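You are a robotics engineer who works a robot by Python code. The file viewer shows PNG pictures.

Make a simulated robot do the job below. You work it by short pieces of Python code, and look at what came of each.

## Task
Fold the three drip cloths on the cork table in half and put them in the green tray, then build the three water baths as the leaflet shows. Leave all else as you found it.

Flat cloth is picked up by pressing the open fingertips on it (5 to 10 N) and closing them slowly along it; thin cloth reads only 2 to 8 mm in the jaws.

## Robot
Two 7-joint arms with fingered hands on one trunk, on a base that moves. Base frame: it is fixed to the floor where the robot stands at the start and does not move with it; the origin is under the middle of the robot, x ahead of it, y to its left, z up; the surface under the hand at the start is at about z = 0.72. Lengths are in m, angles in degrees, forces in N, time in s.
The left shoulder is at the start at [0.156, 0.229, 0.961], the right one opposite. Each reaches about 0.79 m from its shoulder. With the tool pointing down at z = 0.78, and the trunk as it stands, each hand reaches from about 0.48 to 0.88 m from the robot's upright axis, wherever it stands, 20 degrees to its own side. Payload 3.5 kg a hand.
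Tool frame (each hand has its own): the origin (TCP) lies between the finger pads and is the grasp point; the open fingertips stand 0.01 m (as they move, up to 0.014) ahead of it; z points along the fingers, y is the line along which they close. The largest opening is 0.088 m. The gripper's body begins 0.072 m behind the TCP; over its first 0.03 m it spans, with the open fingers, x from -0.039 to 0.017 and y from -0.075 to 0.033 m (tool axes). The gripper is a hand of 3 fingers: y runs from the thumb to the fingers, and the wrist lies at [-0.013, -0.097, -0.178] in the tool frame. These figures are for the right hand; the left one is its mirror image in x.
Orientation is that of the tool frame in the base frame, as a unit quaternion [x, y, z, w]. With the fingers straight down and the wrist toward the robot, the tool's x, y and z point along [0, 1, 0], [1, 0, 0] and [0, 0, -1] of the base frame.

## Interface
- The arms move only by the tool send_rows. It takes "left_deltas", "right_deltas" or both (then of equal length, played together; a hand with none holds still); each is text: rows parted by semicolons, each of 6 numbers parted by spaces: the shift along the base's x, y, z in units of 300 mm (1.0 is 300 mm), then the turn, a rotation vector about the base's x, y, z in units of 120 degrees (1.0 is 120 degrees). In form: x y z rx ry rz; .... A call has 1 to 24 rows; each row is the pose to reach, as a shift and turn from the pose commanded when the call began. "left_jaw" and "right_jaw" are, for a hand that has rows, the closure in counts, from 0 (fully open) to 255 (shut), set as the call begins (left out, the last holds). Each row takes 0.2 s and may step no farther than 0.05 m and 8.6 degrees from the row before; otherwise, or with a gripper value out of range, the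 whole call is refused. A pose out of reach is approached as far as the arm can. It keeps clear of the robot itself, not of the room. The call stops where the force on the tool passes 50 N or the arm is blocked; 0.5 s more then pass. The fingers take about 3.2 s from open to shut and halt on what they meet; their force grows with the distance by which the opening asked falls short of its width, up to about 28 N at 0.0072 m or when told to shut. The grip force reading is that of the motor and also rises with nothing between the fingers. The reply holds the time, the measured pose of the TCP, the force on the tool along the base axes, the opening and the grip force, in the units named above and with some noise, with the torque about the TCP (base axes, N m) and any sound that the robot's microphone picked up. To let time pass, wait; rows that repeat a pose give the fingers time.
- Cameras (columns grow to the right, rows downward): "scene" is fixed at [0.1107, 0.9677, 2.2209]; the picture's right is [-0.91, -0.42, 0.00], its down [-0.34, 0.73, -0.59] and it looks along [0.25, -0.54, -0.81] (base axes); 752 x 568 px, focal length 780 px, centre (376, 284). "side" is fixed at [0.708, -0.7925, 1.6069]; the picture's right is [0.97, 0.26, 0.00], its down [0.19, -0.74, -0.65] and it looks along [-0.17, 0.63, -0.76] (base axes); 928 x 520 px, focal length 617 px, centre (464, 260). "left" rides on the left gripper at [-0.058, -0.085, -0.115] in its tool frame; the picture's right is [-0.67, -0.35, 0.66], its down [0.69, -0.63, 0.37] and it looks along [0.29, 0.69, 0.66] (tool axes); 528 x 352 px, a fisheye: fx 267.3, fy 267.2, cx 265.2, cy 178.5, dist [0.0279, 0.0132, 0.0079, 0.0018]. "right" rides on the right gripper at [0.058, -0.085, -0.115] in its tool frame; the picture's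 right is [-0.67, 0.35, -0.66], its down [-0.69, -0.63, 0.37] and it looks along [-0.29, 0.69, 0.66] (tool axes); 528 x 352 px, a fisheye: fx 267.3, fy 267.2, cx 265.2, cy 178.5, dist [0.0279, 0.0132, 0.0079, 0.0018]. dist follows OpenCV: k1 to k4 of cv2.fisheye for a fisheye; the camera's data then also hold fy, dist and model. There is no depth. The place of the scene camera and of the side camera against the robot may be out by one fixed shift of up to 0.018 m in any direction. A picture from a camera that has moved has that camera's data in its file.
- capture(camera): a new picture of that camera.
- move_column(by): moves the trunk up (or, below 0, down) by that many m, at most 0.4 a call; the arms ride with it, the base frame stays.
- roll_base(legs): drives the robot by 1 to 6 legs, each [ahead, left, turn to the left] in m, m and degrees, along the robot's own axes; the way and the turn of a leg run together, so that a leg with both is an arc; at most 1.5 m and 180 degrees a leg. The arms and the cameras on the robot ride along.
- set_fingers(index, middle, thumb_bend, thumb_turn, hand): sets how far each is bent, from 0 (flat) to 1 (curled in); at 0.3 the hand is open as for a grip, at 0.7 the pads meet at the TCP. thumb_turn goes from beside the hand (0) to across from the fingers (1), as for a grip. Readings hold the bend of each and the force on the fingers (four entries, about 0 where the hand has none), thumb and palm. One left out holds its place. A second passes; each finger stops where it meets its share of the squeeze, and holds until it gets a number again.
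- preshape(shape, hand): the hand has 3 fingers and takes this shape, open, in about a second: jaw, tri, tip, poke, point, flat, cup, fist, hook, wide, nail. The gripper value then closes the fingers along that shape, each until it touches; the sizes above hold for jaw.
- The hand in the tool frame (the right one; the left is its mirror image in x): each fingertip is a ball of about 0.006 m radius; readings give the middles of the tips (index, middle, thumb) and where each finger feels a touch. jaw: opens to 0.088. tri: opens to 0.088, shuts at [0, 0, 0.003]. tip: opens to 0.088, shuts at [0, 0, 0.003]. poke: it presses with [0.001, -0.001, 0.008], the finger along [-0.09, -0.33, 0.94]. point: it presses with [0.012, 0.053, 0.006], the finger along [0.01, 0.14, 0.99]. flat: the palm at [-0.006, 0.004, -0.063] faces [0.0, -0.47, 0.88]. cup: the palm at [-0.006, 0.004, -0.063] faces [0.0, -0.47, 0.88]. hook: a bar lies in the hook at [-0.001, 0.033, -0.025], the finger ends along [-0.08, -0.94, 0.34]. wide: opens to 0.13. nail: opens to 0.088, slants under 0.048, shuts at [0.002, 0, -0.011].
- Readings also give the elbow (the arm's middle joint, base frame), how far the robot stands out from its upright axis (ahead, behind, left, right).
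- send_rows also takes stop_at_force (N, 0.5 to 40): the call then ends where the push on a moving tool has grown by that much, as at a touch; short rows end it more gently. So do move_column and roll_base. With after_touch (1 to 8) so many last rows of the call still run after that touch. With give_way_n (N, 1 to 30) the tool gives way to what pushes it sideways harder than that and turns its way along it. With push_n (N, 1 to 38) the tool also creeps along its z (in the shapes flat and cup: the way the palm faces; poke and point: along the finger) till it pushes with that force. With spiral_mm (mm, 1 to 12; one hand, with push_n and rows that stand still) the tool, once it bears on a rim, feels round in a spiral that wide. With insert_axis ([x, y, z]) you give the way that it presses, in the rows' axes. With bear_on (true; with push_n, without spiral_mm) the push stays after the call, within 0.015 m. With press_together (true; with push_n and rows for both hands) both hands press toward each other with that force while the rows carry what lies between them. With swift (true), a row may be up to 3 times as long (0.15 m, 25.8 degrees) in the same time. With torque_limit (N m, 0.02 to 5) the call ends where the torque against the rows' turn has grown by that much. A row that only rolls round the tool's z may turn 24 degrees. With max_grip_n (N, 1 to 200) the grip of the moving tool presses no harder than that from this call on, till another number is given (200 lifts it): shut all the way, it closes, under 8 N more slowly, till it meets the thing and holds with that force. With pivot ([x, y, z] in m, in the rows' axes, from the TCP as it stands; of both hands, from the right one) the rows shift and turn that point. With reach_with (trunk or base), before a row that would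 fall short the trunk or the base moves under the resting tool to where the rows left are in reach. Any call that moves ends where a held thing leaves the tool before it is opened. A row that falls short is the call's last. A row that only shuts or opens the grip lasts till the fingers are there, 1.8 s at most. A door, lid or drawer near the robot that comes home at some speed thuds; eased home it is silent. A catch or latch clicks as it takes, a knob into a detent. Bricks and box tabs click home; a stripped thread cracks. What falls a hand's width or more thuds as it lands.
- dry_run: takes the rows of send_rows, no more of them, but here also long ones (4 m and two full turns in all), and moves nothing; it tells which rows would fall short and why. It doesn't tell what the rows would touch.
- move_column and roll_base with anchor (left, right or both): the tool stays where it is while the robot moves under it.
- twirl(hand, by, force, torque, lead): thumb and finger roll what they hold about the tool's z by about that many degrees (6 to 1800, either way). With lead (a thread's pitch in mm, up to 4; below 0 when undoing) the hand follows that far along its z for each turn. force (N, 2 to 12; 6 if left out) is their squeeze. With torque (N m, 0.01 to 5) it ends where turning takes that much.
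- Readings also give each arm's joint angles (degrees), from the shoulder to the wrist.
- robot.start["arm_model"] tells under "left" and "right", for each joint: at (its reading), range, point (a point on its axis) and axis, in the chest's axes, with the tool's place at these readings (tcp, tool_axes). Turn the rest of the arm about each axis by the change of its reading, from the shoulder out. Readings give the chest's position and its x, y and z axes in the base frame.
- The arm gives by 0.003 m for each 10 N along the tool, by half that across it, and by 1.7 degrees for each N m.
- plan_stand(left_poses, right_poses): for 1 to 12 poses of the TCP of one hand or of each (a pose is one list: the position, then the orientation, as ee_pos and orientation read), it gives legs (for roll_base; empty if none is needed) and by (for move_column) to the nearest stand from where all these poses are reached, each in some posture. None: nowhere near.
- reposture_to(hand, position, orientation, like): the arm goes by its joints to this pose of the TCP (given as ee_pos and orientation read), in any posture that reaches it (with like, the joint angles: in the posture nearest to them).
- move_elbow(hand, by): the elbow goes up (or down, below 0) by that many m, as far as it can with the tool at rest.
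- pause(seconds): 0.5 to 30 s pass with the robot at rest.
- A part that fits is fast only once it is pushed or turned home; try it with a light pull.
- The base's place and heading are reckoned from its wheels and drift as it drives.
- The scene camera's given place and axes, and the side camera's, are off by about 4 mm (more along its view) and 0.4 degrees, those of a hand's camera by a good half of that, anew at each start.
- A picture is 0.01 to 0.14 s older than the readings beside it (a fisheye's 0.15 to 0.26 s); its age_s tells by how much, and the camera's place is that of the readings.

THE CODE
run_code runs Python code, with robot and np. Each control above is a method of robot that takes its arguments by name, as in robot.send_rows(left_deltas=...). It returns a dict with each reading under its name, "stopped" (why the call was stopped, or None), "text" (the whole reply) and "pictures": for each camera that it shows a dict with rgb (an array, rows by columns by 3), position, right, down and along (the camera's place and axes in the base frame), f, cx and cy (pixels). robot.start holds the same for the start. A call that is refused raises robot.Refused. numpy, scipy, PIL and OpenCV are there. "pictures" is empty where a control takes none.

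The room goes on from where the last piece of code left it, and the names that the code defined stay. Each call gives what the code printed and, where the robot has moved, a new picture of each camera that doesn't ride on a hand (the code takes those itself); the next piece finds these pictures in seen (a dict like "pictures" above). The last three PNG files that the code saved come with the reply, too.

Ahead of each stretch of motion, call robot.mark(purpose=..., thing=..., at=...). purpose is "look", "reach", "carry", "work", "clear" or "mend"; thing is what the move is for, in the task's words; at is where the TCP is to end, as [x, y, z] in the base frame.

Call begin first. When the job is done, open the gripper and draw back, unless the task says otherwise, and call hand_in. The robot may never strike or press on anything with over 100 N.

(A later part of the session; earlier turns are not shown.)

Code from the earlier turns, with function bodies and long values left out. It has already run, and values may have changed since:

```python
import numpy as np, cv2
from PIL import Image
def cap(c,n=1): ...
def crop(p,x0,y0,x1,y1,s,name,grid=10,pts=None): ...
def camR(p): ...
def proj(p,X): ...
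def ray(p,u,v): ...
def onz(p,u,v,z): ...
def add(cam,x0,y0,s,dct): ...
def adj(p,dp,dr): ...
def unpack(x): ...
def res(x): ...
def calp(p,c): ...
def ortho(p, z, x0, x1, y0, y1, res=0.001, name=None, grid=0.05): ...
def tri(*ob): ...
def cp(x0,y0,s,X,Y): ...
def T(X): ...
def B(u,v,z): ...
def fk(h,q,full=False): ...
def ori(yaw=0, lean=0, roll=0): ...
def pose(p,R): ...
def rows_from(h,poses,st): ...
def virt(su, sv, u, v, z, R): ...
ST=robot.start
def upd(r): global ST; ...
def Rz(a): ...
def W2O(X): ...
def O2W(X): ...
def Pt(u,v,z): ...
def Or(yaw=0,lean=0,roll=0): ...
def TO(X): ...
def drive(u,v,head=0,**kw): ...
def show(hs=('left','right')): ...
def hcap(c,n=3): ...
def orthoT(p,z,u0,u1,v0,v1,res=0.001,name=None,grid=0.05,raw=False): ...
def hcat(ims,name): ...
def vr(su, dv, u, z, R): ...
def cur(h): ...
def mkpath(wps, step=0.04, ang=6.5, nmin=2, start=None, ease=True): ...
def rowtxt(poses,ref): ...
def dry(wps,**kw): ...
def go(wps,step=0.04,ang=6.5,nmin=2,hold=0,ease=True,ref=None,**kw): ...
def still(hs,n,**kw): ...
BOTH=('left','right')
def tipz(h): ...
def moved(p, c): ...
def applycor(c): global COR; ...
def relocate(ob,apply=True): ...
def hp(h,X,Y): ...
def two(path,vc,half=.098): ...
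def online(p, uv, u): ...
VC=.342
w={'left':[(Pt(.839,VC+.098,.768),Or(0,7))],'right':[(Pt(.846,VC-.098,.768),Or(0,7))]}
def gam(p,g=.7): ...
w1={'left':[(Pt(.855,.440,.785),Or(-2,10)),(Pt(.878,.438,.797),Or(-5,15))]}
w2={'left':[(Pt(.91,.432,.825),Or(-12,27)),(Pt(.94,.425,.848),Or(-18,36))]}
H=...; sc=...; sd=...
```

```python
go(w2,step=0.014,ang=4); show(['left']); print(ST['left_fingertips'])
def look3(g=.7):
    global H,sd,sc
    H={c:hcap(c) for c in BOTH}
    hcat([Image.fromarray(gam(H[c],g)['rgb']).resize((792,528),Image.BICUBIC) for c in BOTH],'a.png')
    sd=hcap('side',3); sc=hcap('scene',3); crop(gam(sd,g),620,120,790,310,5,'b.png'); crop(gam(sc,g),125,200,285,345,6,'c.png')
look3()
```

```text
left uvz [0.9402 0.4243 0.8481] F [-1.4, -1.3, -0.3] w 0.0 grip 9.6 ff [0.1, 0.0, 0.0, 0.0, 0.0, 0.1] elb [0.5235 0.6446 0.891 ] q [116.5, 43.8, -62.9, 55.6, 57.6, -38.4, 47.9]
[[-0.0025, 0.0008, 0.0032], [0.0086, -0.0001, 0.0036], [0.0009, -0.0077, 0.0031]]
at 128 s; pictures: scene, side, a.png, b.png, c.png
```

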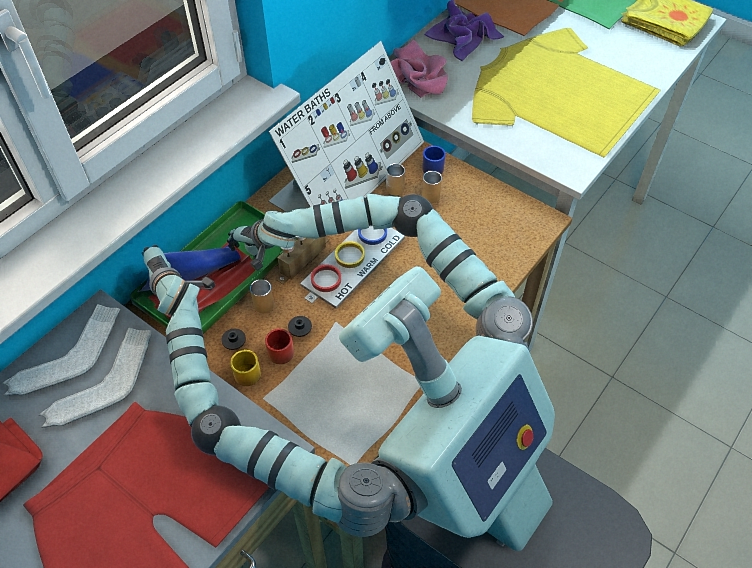

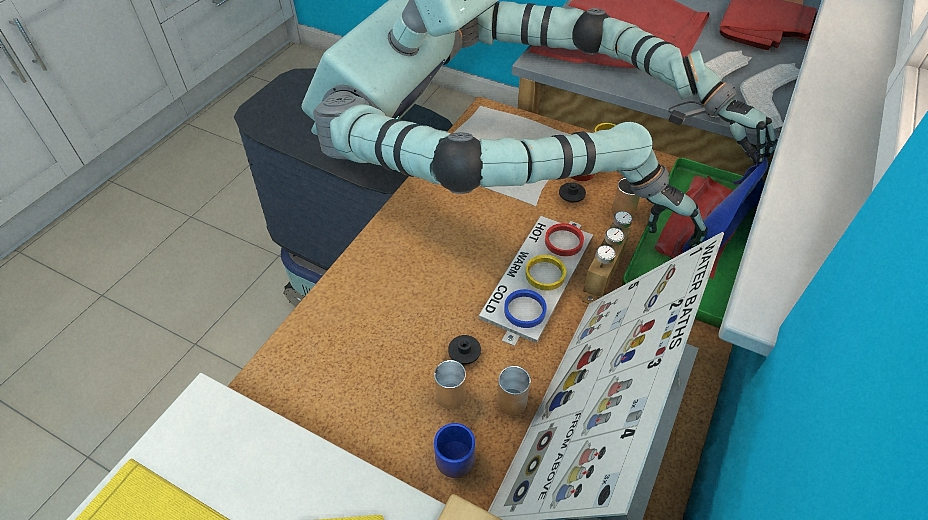

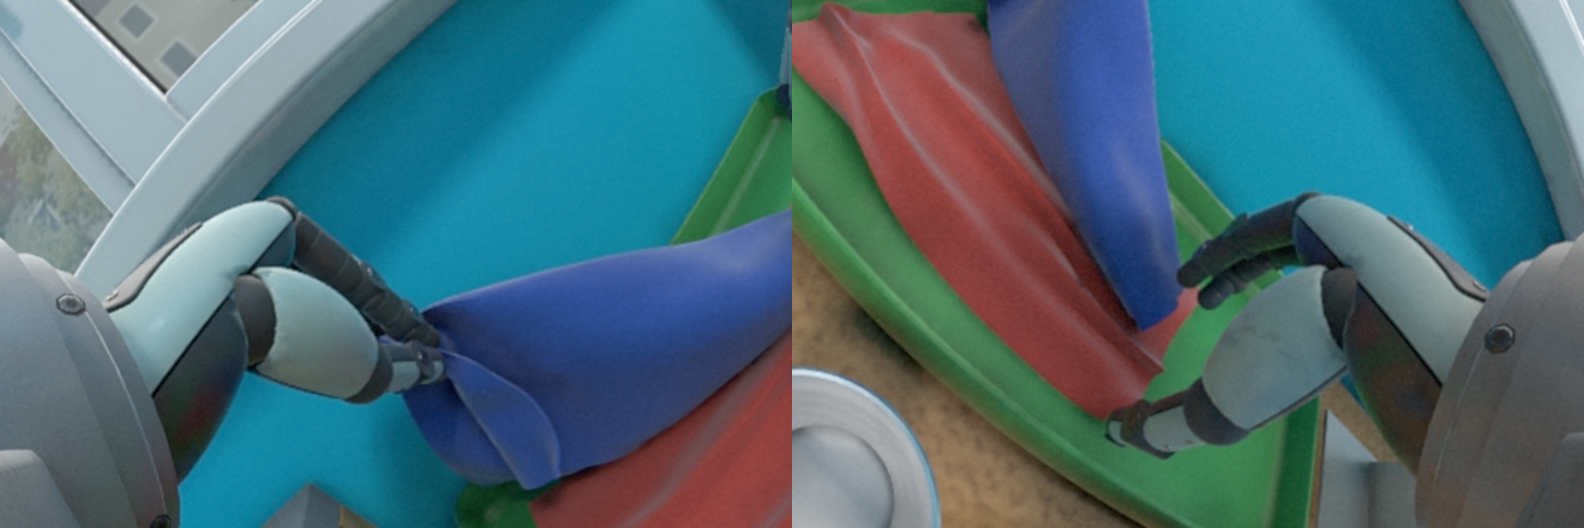

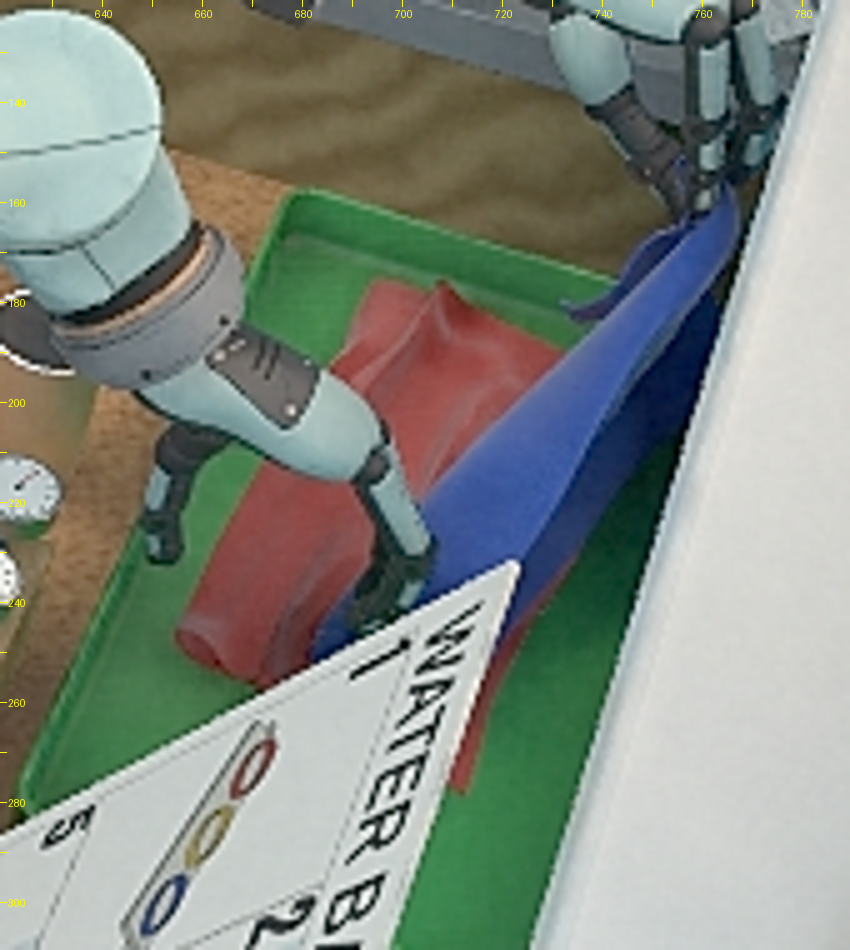

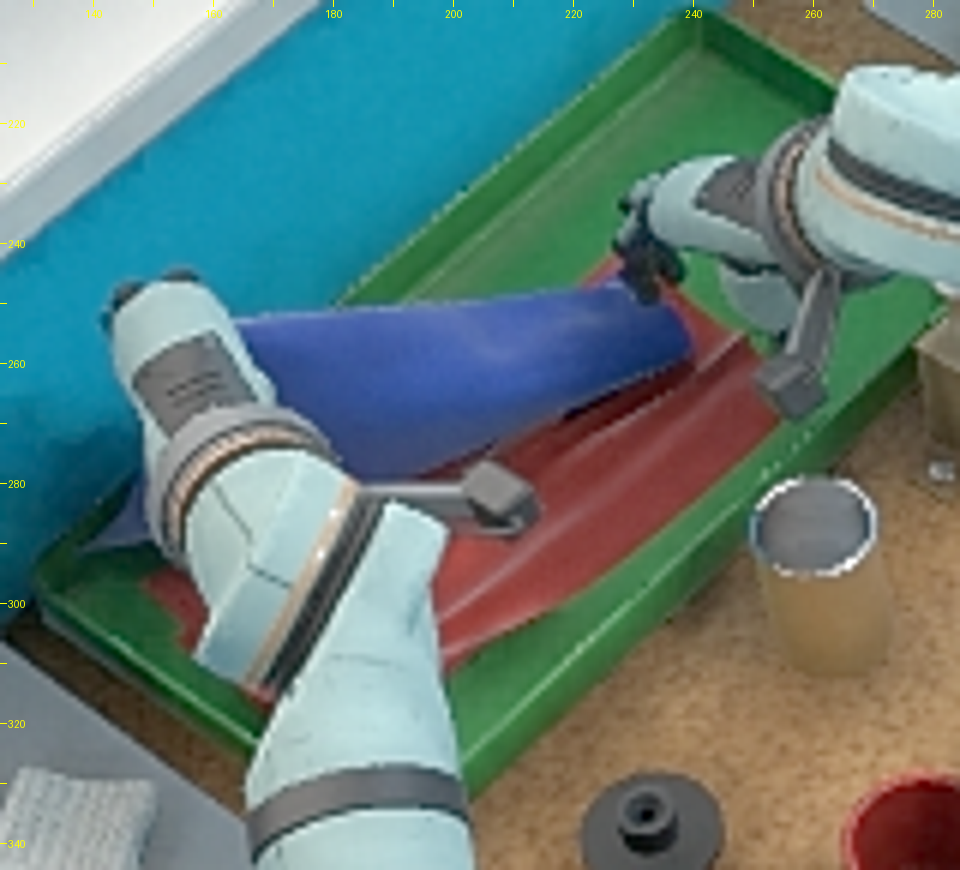

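```python
def plane_hit(pa,uva,uvb,pb,uv):
    n=np.cross(ray(pa,*uva),ray(pa,*uvb)); d=ray(pb,*uv); return pb['position']+d*((pa['position']-pb['position'])@n)/(d@n)
a,b=cp(125,200,6,400,305),cp(125,200,6,615,284)
for X,Y in [(1148,10),(1155,90),(1163,150),(1170,220),(1176,280),(1179,305)]:
    print('R',T(plane_hit(sc,a,b,H['right'],hp('right',X,Y))))
a2,b2=cp(620,120,5,640,345),cp(620,120,5,520,555)
for X,Y in [(1148,10),(1155,90),(1163,150),(1170,220),(1176,280)]:
    print('R/side',T(plane_hit(sd,a2,b2,H['right'],hp('right',X,Y))))
for X,Y in [(500,283),(600,258),(700,238),(785,212)]:
    print('L',T(plane_hit(sc,a,b,H['left'],hp('left',X,Y))), T(plane_hit(sd,a2,b2,H['left'],hp('left',X,Y))))
print('bend end',tri((sc,*cp(125,200,6,692,352)),(H['right'],*hp('right',1143,330)),(sd,*cp(620,120,5,313,660))))
print(T(tri((sc,*cp(125,200,6,692,352)),(H['right'],*hp('right',1143,330)),(sd,*cp(620,120,5,313,660)))[0]))
crop(gam(H['right']),130,0,330,280,4,'a.png')
```

```text
R [0.9206 0.3475 0.8232]
R [0.9211 0.3199 0.7993]
R [0.9166 0.2968 0.7834]
R [0.9161 0.2678 0.759 ]
R [0.9162 0.2379 0.7335]
R [0.9152 0.2238 0.7223]
R/side [0.935  0.3512 0.8191]
R/side [0.9298 0.3208 0.7956]
R/side [0.9258 0.2964 0.7785]
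R/side [0.9208 0.2668 0.7558]
R/side [0.9159 0.238  0.7337]
L [0.9422 0.3853 0.8373] [0.9403 0.3856 0.838 ]
L [0.9343 0.3494 0.8134] [0.9344 0.3494 0.8133]
L [0.9302 0.3041 0.7781] [0.9272 0.3065 0.7806]
L [0.9178 0.2555 0.7472] [0.9187 0.2544 0.7462]
bend end (array([0.90293018, 0.04635164, 0.73220221]), [np.float64(2.0), np.float64(1.9), np.float64(0.3)])
[0.8707 0.2434 0.7322]
at 128 s; pictures: a.png
```

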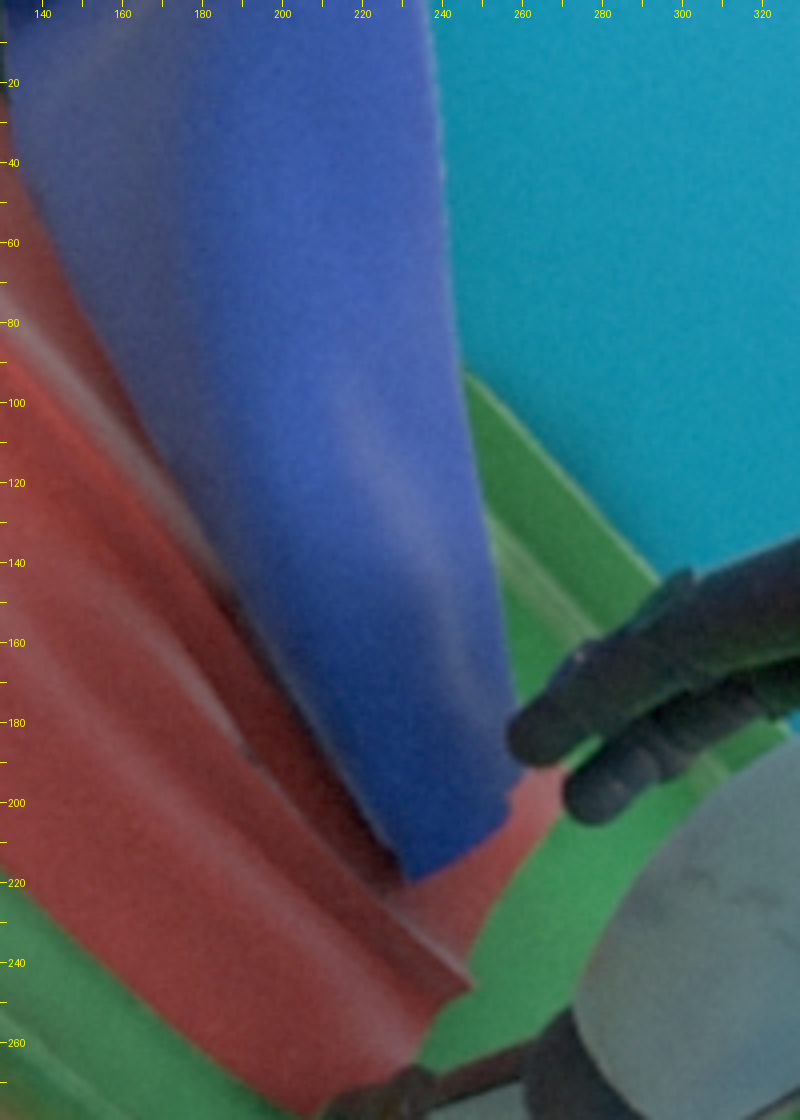

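```python
w={'left':[(Pt(.90,.428,.852),Or(-12,24)),(Pt(.845,.428,.845),Or(-4,10))],'right':[(Pt(.86,.255,.80),Or(0,7)),(Pt(.878,.268,.81),Or(0,6))]}
if dry(w):
    go(w,step=0.014,ang=4,right_jaw=20); show(); look3()
```

```text
dry 6 rows: every row is in reach
left uvz [0.8445 0.4281 0.8456] F [0.1, 0.7, -1.3] w 0.0 grip 9.2 ff [0.0, 0.0, 0.1, 0.1, 0.0, 0.0] elb [0.518  0.6466 0.935 ] q [124.8, 46.3, -66.0, 67.7, 84.7, -85.8, 73.0]
right uvz [0.8778 0.2678 0.8094] F [-2.3, 0.2, 0.2] w 0.0798 grip 0.1 ff [0.1, 0.0, 0.1, 0.0, 0.1, 0.0] elb [0.5105 0.1038 0.965 ] q [135.1, 37.4, -94.1, 47.7, -116.1, 67.7, -153.3]
at 131 s; pictures: scene, side, a.png, b.png, c.png
```

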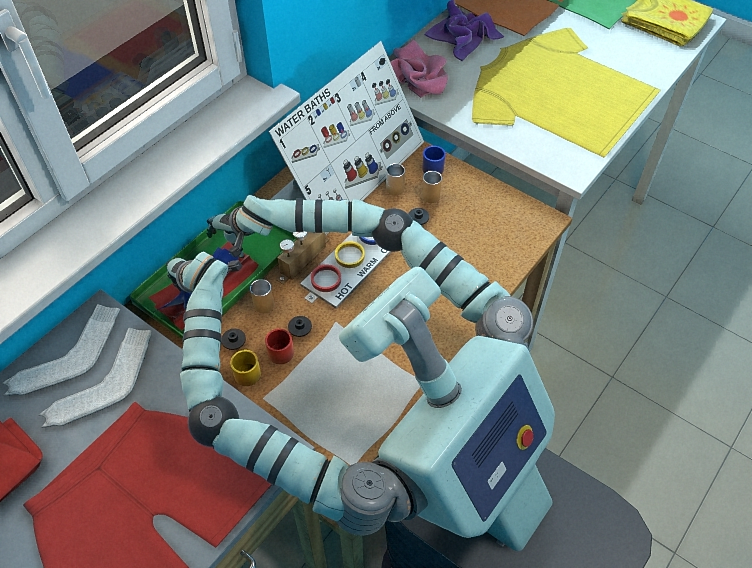

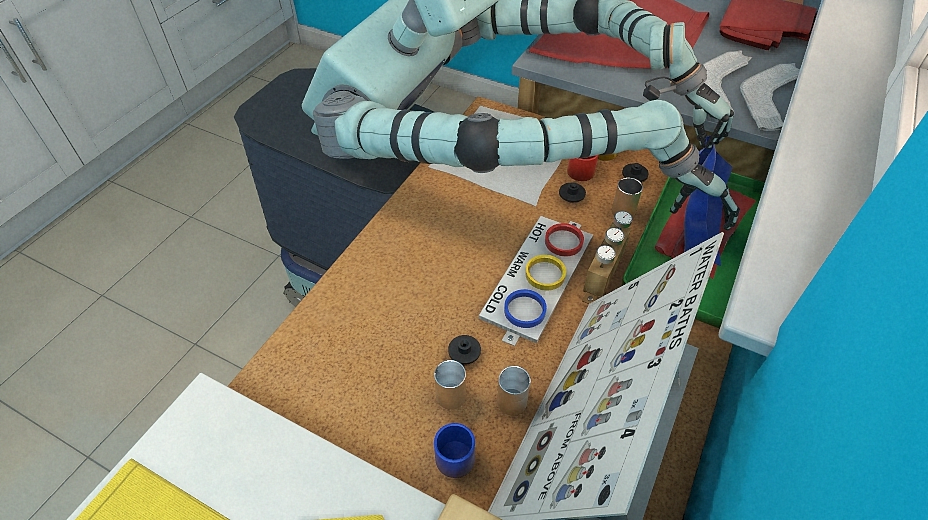

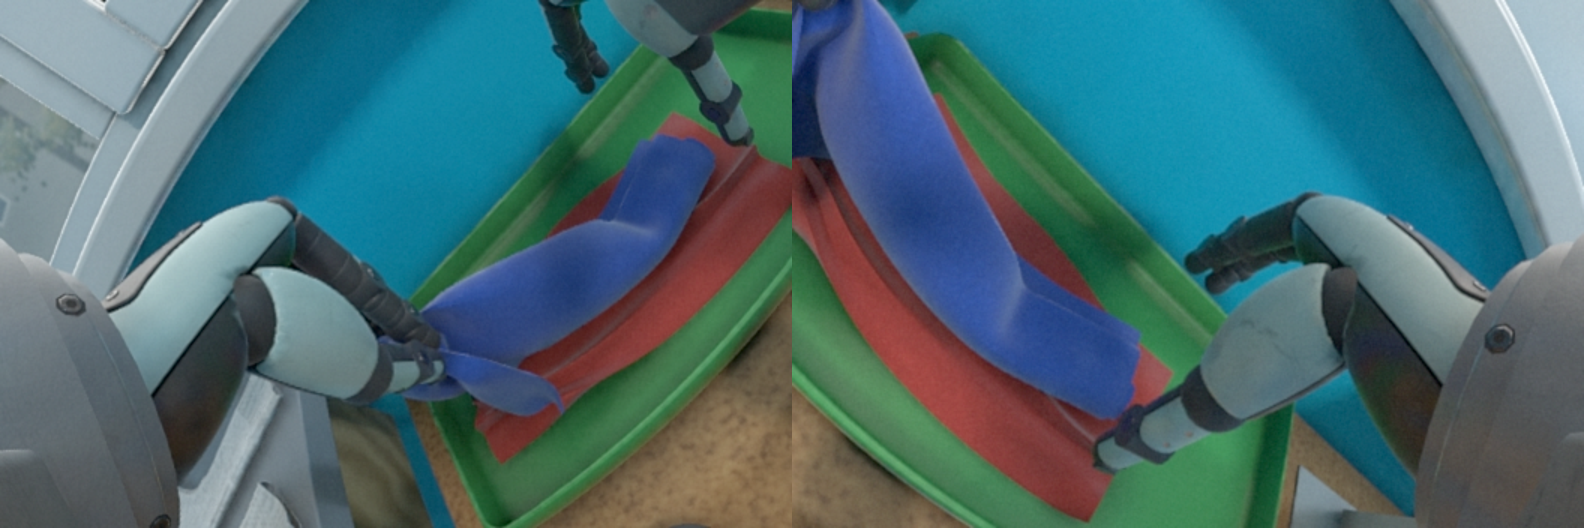

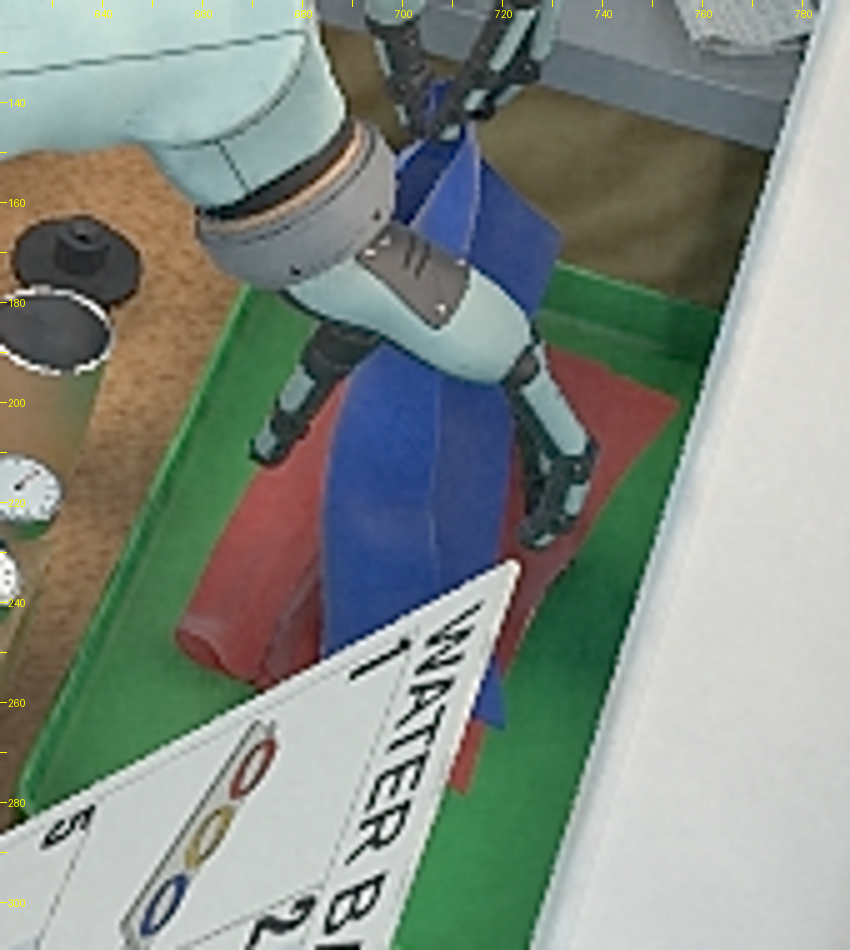

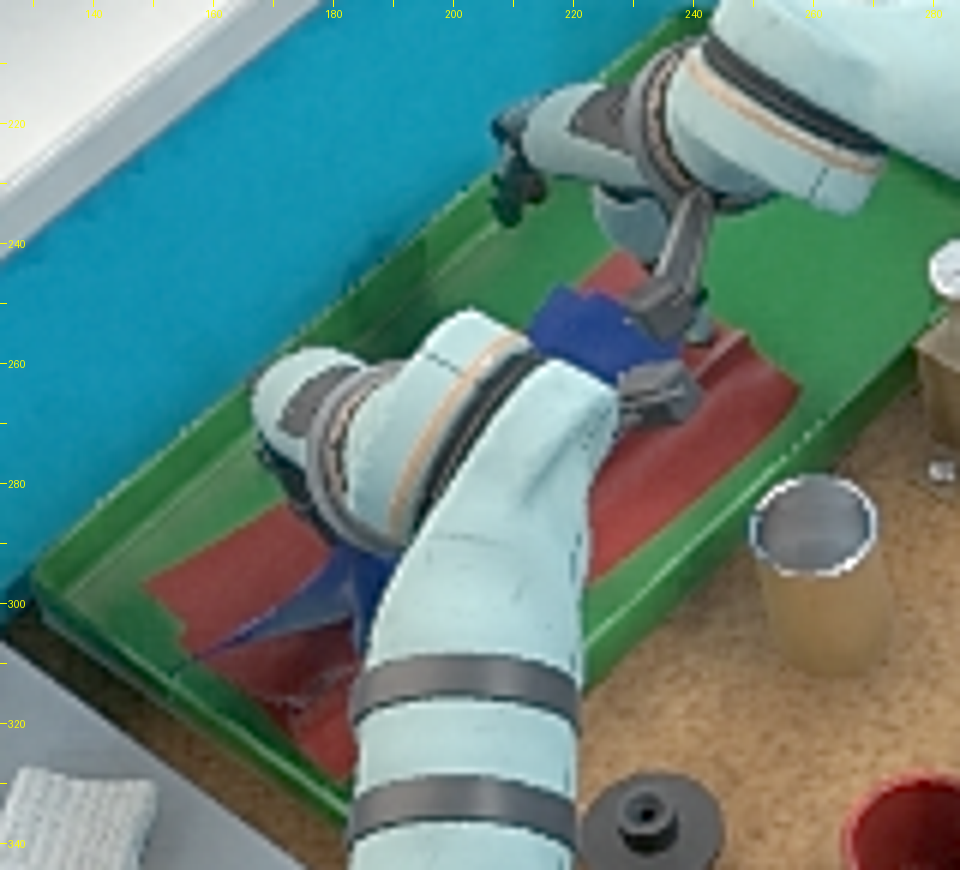

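```python
H={c:hcap(c,8) for c in BOTH}
crop(gam(H['left']),340,60,500,200,7,'a.png'); crop(gam(H['right']),90,110,260,300,6,'b.png')
```

```text
at 131 s; pictures: a.png, b.png
```

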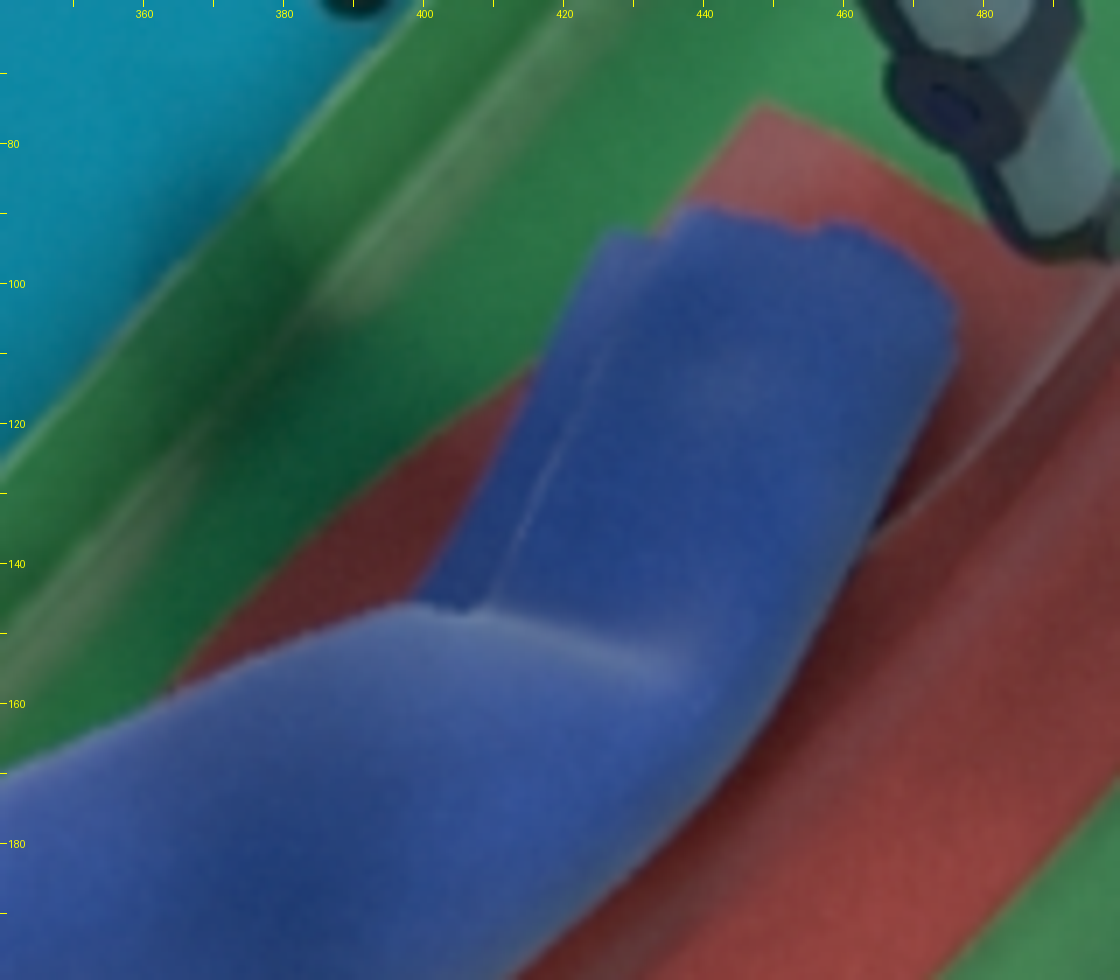

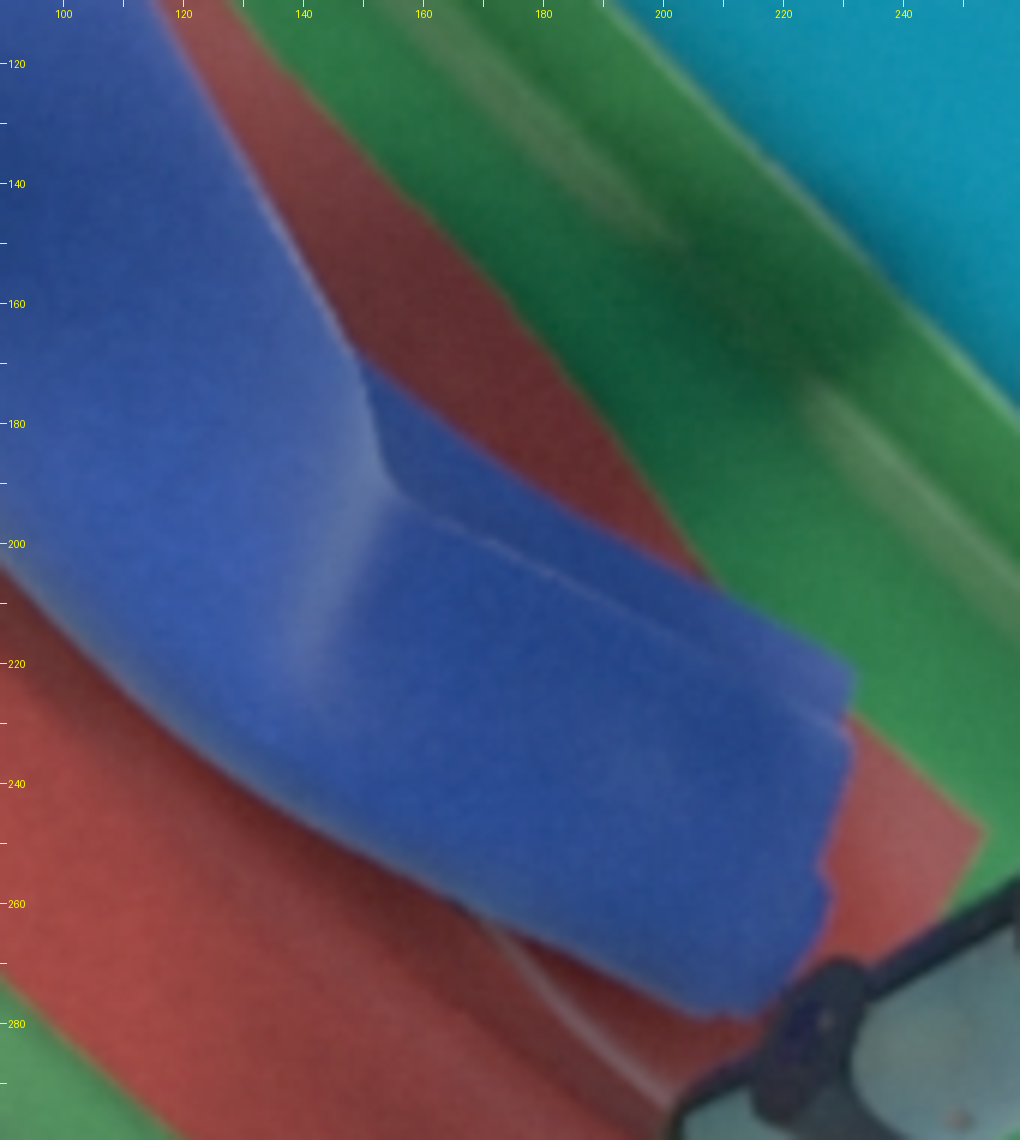

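```python
for n,a,b in [('hem corner',(612,231),(856,668)),('fold end',(692,205),(851,742)),('notch',(812,231),(820,868)),('kink',(488,610),(392,495)),('crease end',(690,665),(295,690)),('red corner',(765,99),(989,830)),('bend end',(958,330),(735,1018))]:
    X,e=tri((H['left'],*cp(340,60,7,*a)),(H['right'],*cp(90,110,6,*b))); print(n,T(X),e)
a2,b2=cp(620,120,5,440,400),cp(620,120,5,435,520)
for X,Y in [(355,350),(280,220),(155,5)]: print('fold',T(plane_hit(sd,a2,b2,H['right'],cp(90,110,6,X,Y))))
a2,b2=cp(620,120,5,520,430),cp(620,120,5,500,560)
for X,Y in [(365,360),(500,460),(700,575)]: print('hem',T(plane_hit(sd,a2,b2,H['right'],cp(90,110,6,X,Y))))
```

```text
hem corner [0.9596 0.2384 0.7067] [np.float64(0.0), np.float64(0.0)]
fold end [0.9235 0.2457 0.7353] [np.float64(0.1), np.float64(0.1)]
notch [0.906  0.2391 0.7303] [np.float64(0.5), np.float64(0.5)]
kink [0.896  0.3209 0.7446] [np.float64(0.3), np.float64(0.3)]
crease end [0.8622 0.315  0.7519] [np.float64(0.5), np.float64(0.5)]
red corner [0.9581 0.1957 0.6991] [np.float64(0.2), np.float64(0.2)]
bend end [0.8899 0.2308 0.7075] [np.float64(1.1), np.float64(1.1)]
fold [0.8823 0.3346 0.779 ]
fold [0.8757 0.3474 0.7941]
fold [0.8671 0.3648 0.813 ]
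hem [0.9213 0.336  0.7269]
hem [0.9238 0.3119 0.7285]
hem [0.9258 0.2799 0.738 ]
at 131 s; pictures: none, as the robot has not moved
```

```python
Rr=H['right']; rp=lambda X,Y: cp(90,110,6,X,Y)
print('red corner',T(onz(Rr,*rp(989,830),.725)), T(tri((Rr,*rp(989,830)),(sd,*cp(620,120,5,468,795)),(sc,*cp(125,200,6,625,252)))[0]))
X,e=tri((Rr,*rp(856,668)),(sd,*cp(620,120,5,505,729)),(sc,*cp(125,200,6,553,287))); print('hem corner',T(X),e)
X,e=tri((Rr,*rp(851,742)),(sc,*cp(125,200,6,585,290))); print('fold end',T(X),e)
X,e=tri((Rr,*rp(392,495)),(sd,*cp(620,120,5,440,560))); print('kink',T(X),e)
for z in [.735,.745,.755]:
    print(z,[T(onz(Rr,*rp(*p),z))[:2].tolist() for p in [(851,742),(620,610),(392,495),(735,1018),(400,870)]])
crop(gam(hcap('side',8)),670,170,740,280,9,'a.png')
```

```text
red corner [0.9365 0.2113 0.725 ] [0.9369 0.2143 0.7221]
hem corner [0.9426 0.249  0.7256] [np.float64(2.5), np.float64(0.1), np.float64(2.4)]
fold end [0.9418 0.2361 0.7107] [np.float64(1.5), np.float64(1.5)]
kink [0.9025 0.3195 0.7313] [np.float64(2.0), np.float64(2.0)]
0.735 [[0.9236, 0.2455], [0.9137, 0.2861], [0.9022, 0.3205], [0.8746, 0.2428], [0.8619, 0.291]]
0.745 [[0.9157, 0.25], [0.9063, 0.2884], [0.8954, 0.3208], [0.8694, 0.2474], [0.8574, 0.2929]]
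0.755 [[0.9077, 0.2544], [0.8989, 0.2906], [0.8886, 0.3211], [0.8641, 0.2521], [0.8528, 0.2949]]
at 131 s; pictures: a.png
```

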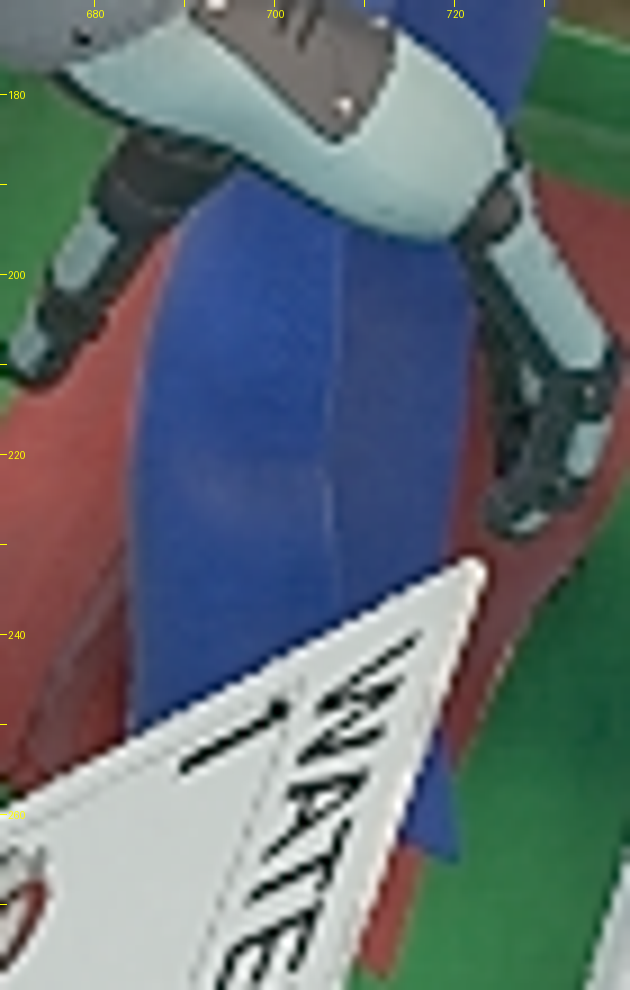

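```python
w={'right':[(Pt(.897,.269,.782),Or(13,7)),(Pt(.9045,.2695,.752),Or(17,7))]}
if dry({'right':w['right']+[(Pt(.9045,.2695,.738),Or(17,7))]}):
    go(w,nmin=11,right_jaw=180,max_grip_n=9); show(['right']); print(tipz('right')); look3()
    crop(gam(H['right']),160,120,380,320,5,'b.png')
```

```text
dry 5 rows: right hand would fall short: row 3, 4, 5 (row 3: joint 7 at its end (1 is at the shoulder); short by 0.003 m and 1.0 degrees; another posture of the arm reaches the last pose; with reach_with the robot looks for a place from which the rows are in reach)
at 131 s; pictures: scene, side
```

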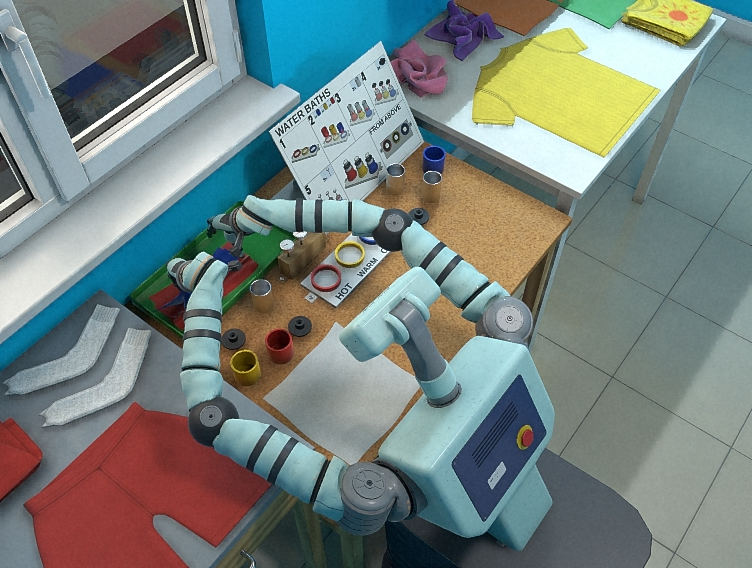

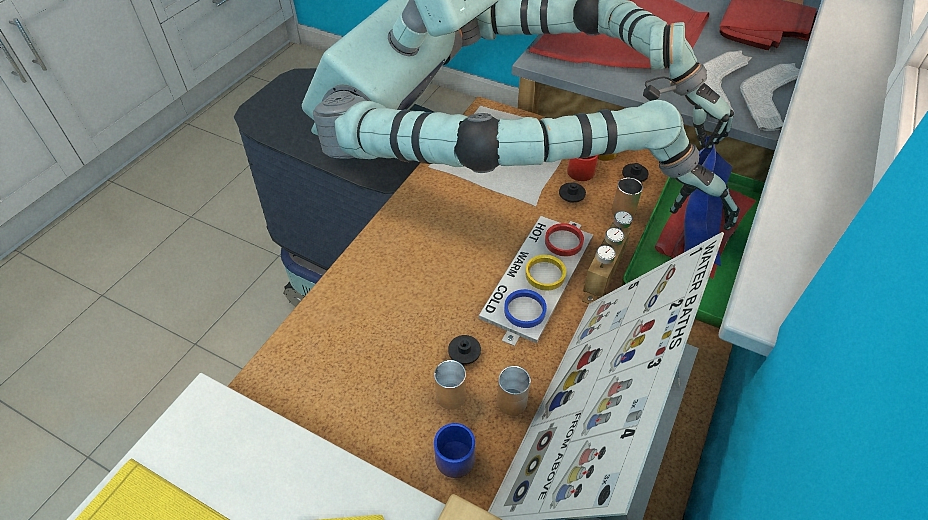

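```python
for yw_,l_ in [(10,9),(7,9),(4,9),(0,10)]:
    w={'right':[(Pt(.897,.269,.782),Or(yw_*.7,l_)),(Pt(.9045,.2705,.752),Or(yw_,l_))]}
    if dry({'right':w['right']+[(Pt(.9045,.2705,.738),Or(yw_,l_)),(Pt(.90,.2705,.79),Or(yw_/2,l_))]}):
        print(yw_,l_); go(w,nmin=11,right_jaw=180,max_grip_n=9); show(['right']); print(tipz('right')); look3()
        crop(gam(H['right']),160,120,380,320,5,'b.png'); break
```

```text
dry 5 rows: every row is in reach
10 9
right uvz [0.9049 0.2708 0.752 ] F [-1.8, 0.3, 0.5] w 0.0255 grip 0.2 ff [0.0, 0.1, 0.0, 0.0, 0.0, 0.1] elb [0.5202 0.1118 0.919 ] q [126.6, 33.9, -89.3, 39.7, -111.6, 54.5, -163.6]
[[0.9216 0.2793 0.7521]
 [0.9252 0.2656 0.7522]
 [0.8868 0.2675 0.747 ]]
at 134 s; pictures: scene, side, a.png, c.png, b.png
```

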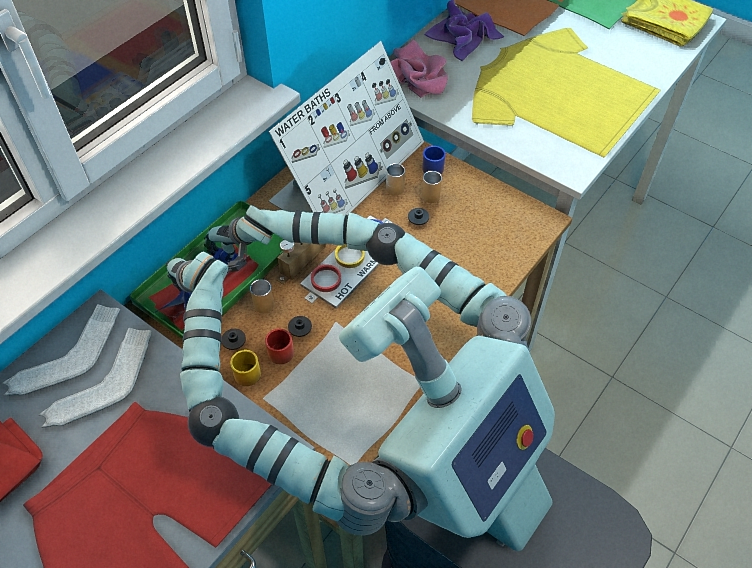

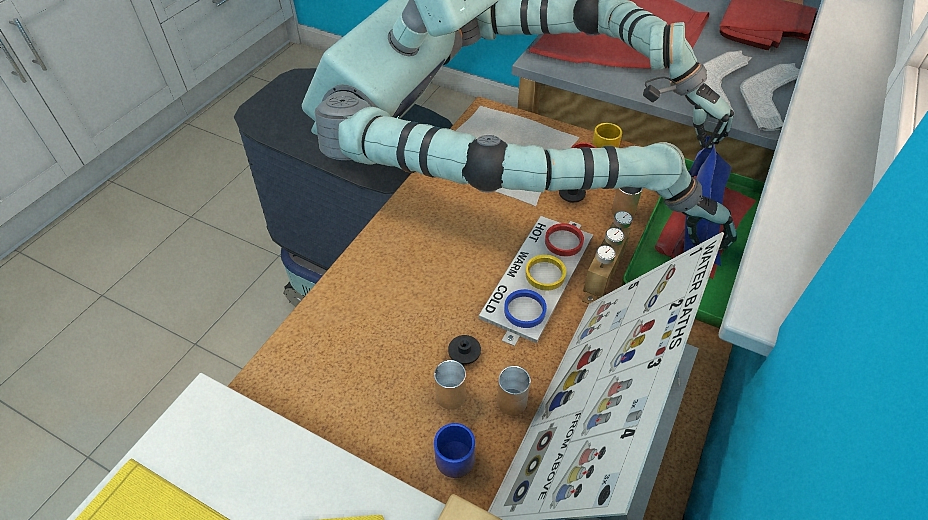

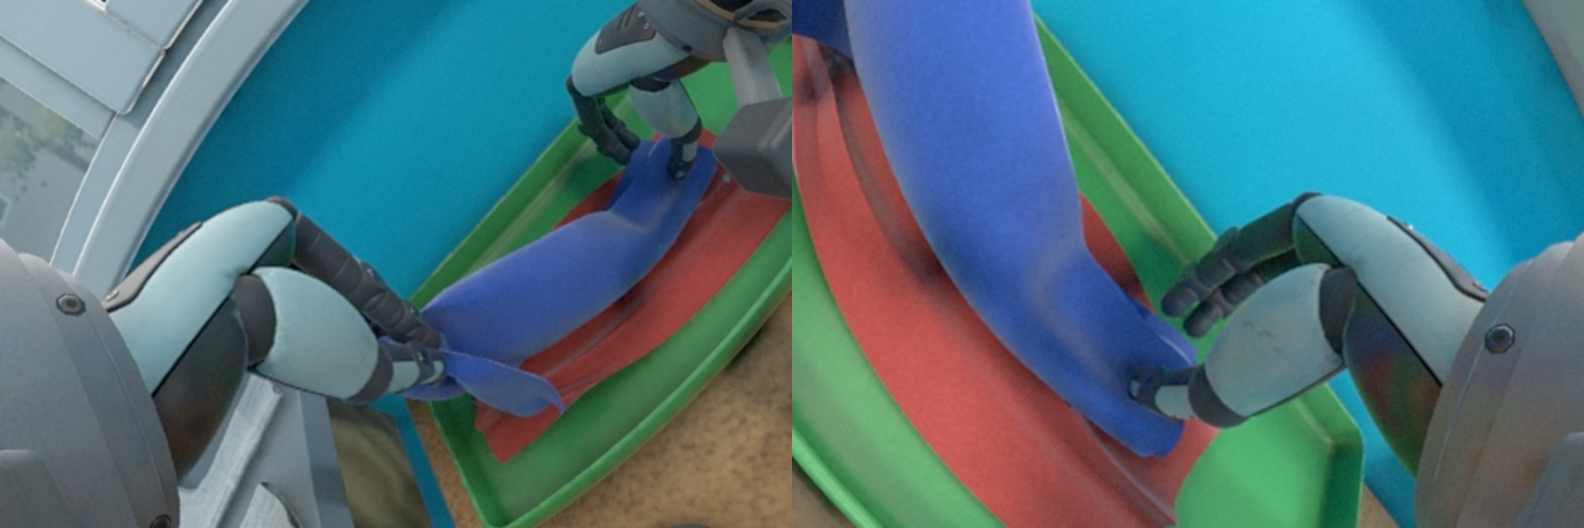

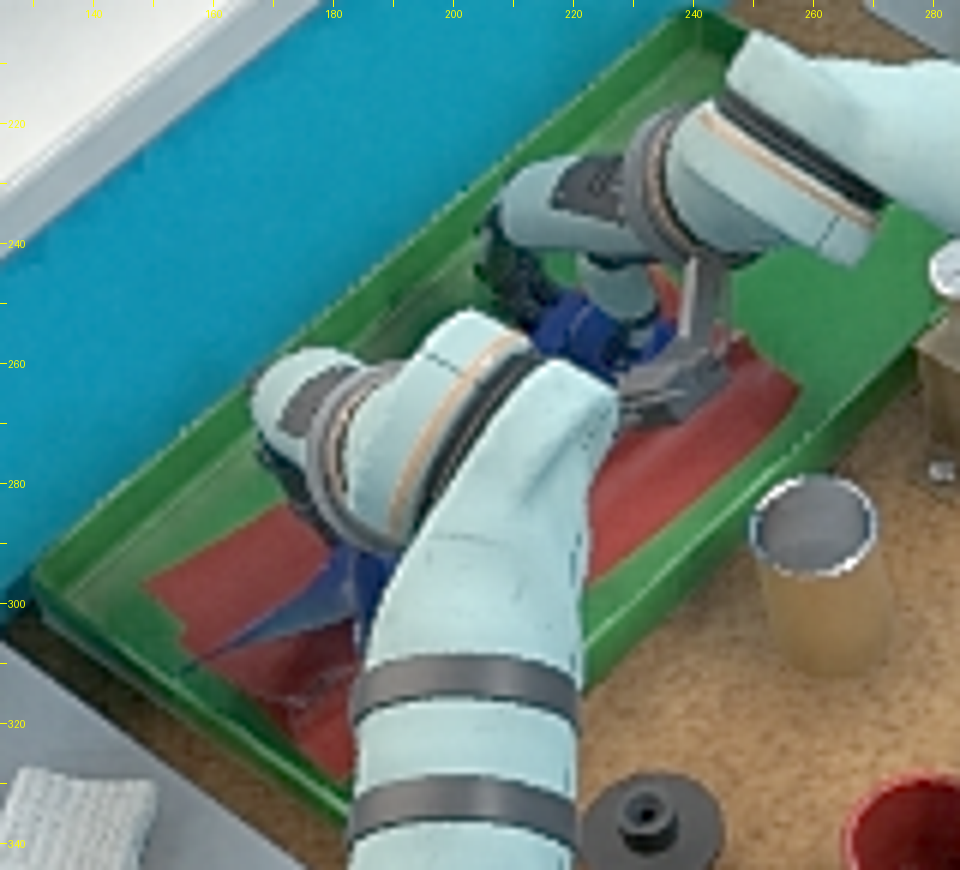

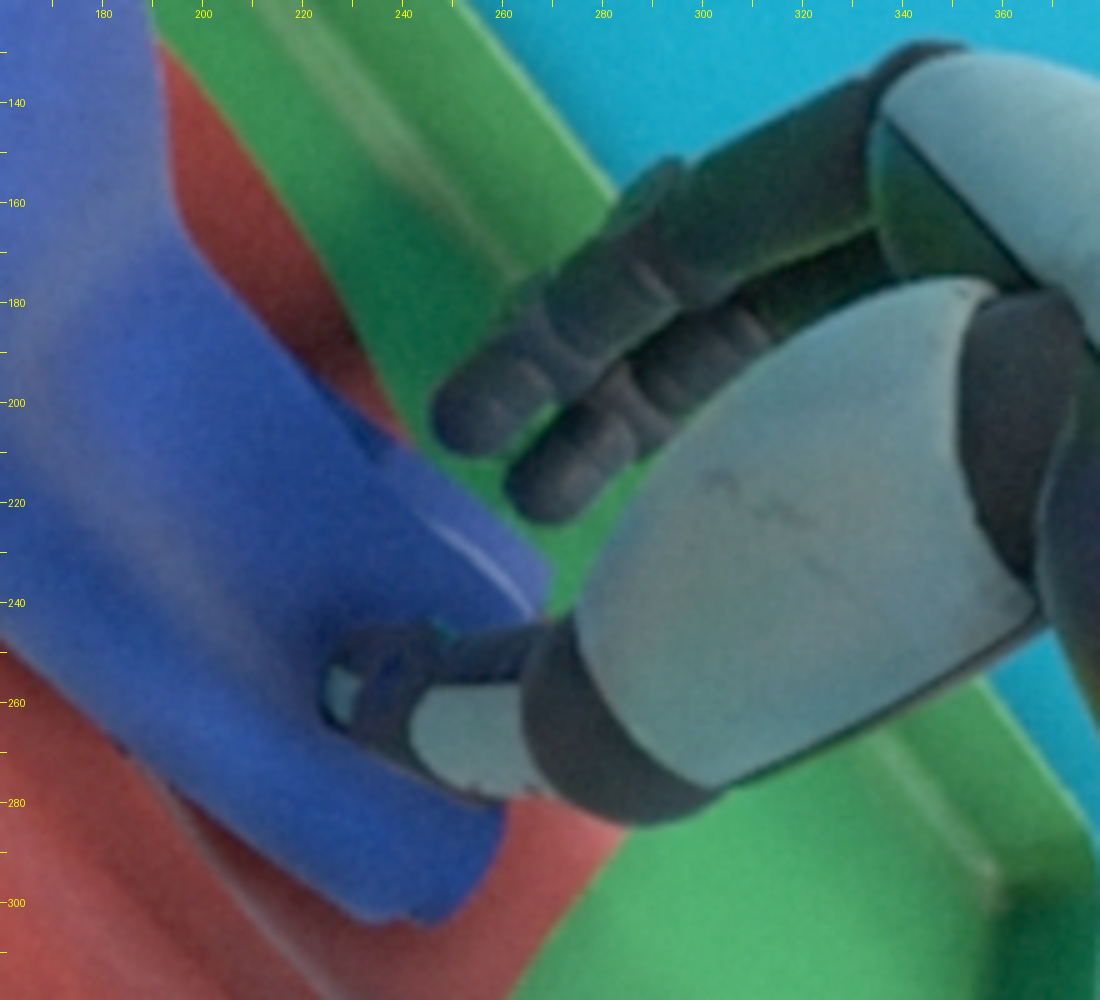

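```python
go({'right':[(Pt(.9045,.2705,.7425),Or(10,9))]},nmin=4); show(['right']); print(tipz('right'))
Hm=hcap('right')
r=still(['right'],6,right_jaw=255,max_grip_n=9); show(['right']); print(tipz('right')); look3()
hcat([crop(gam(Hm),170,150,350,320,4,'t.png'),crop(gam(H['right']),170,150,350,320,4,'t.png')],'b.png')
crop(gam(H['left']),340,40,520,200,6,'c.png')
```

```text
right uvz [0.9042 0.2703 0.7438] F [-0.1, 0.5, 3.1] w 0.0255 grip 0.0 ff [0.1, 0.0, 0.0, 0.0, 0.0, 0.0] elb [0.5208 0.1088 0.914 ] q [125.8, 34.2, -89.2, 40.3, -111.7, 53.6, -163.4]
[[0.9208 0.2789 0.7438]
 [0.9245 0.2652 0.7439]
 [0.887  0.2669 0.7391]]
right uvz [0.9041 0.2706 0.7437] F [-0.3, 1.6, 2.9] w 0.0 grip 9.3 ff [0.0, 0.0, 0.0, 0.0, 0.1, 0.0] elb [0.5208 0.1088 0.915 ] q [125.8, 34.2, -89.2, 40.4, -111.7, 53.6, -163.4]
[[0.9045 0.2755 0.7412]
 [0.9078 0.2611 0.7395]
 [0.8972 0.2684 0.7384]]
at 138 s; pictures: scene, side, t.png, b.png, c.png
```

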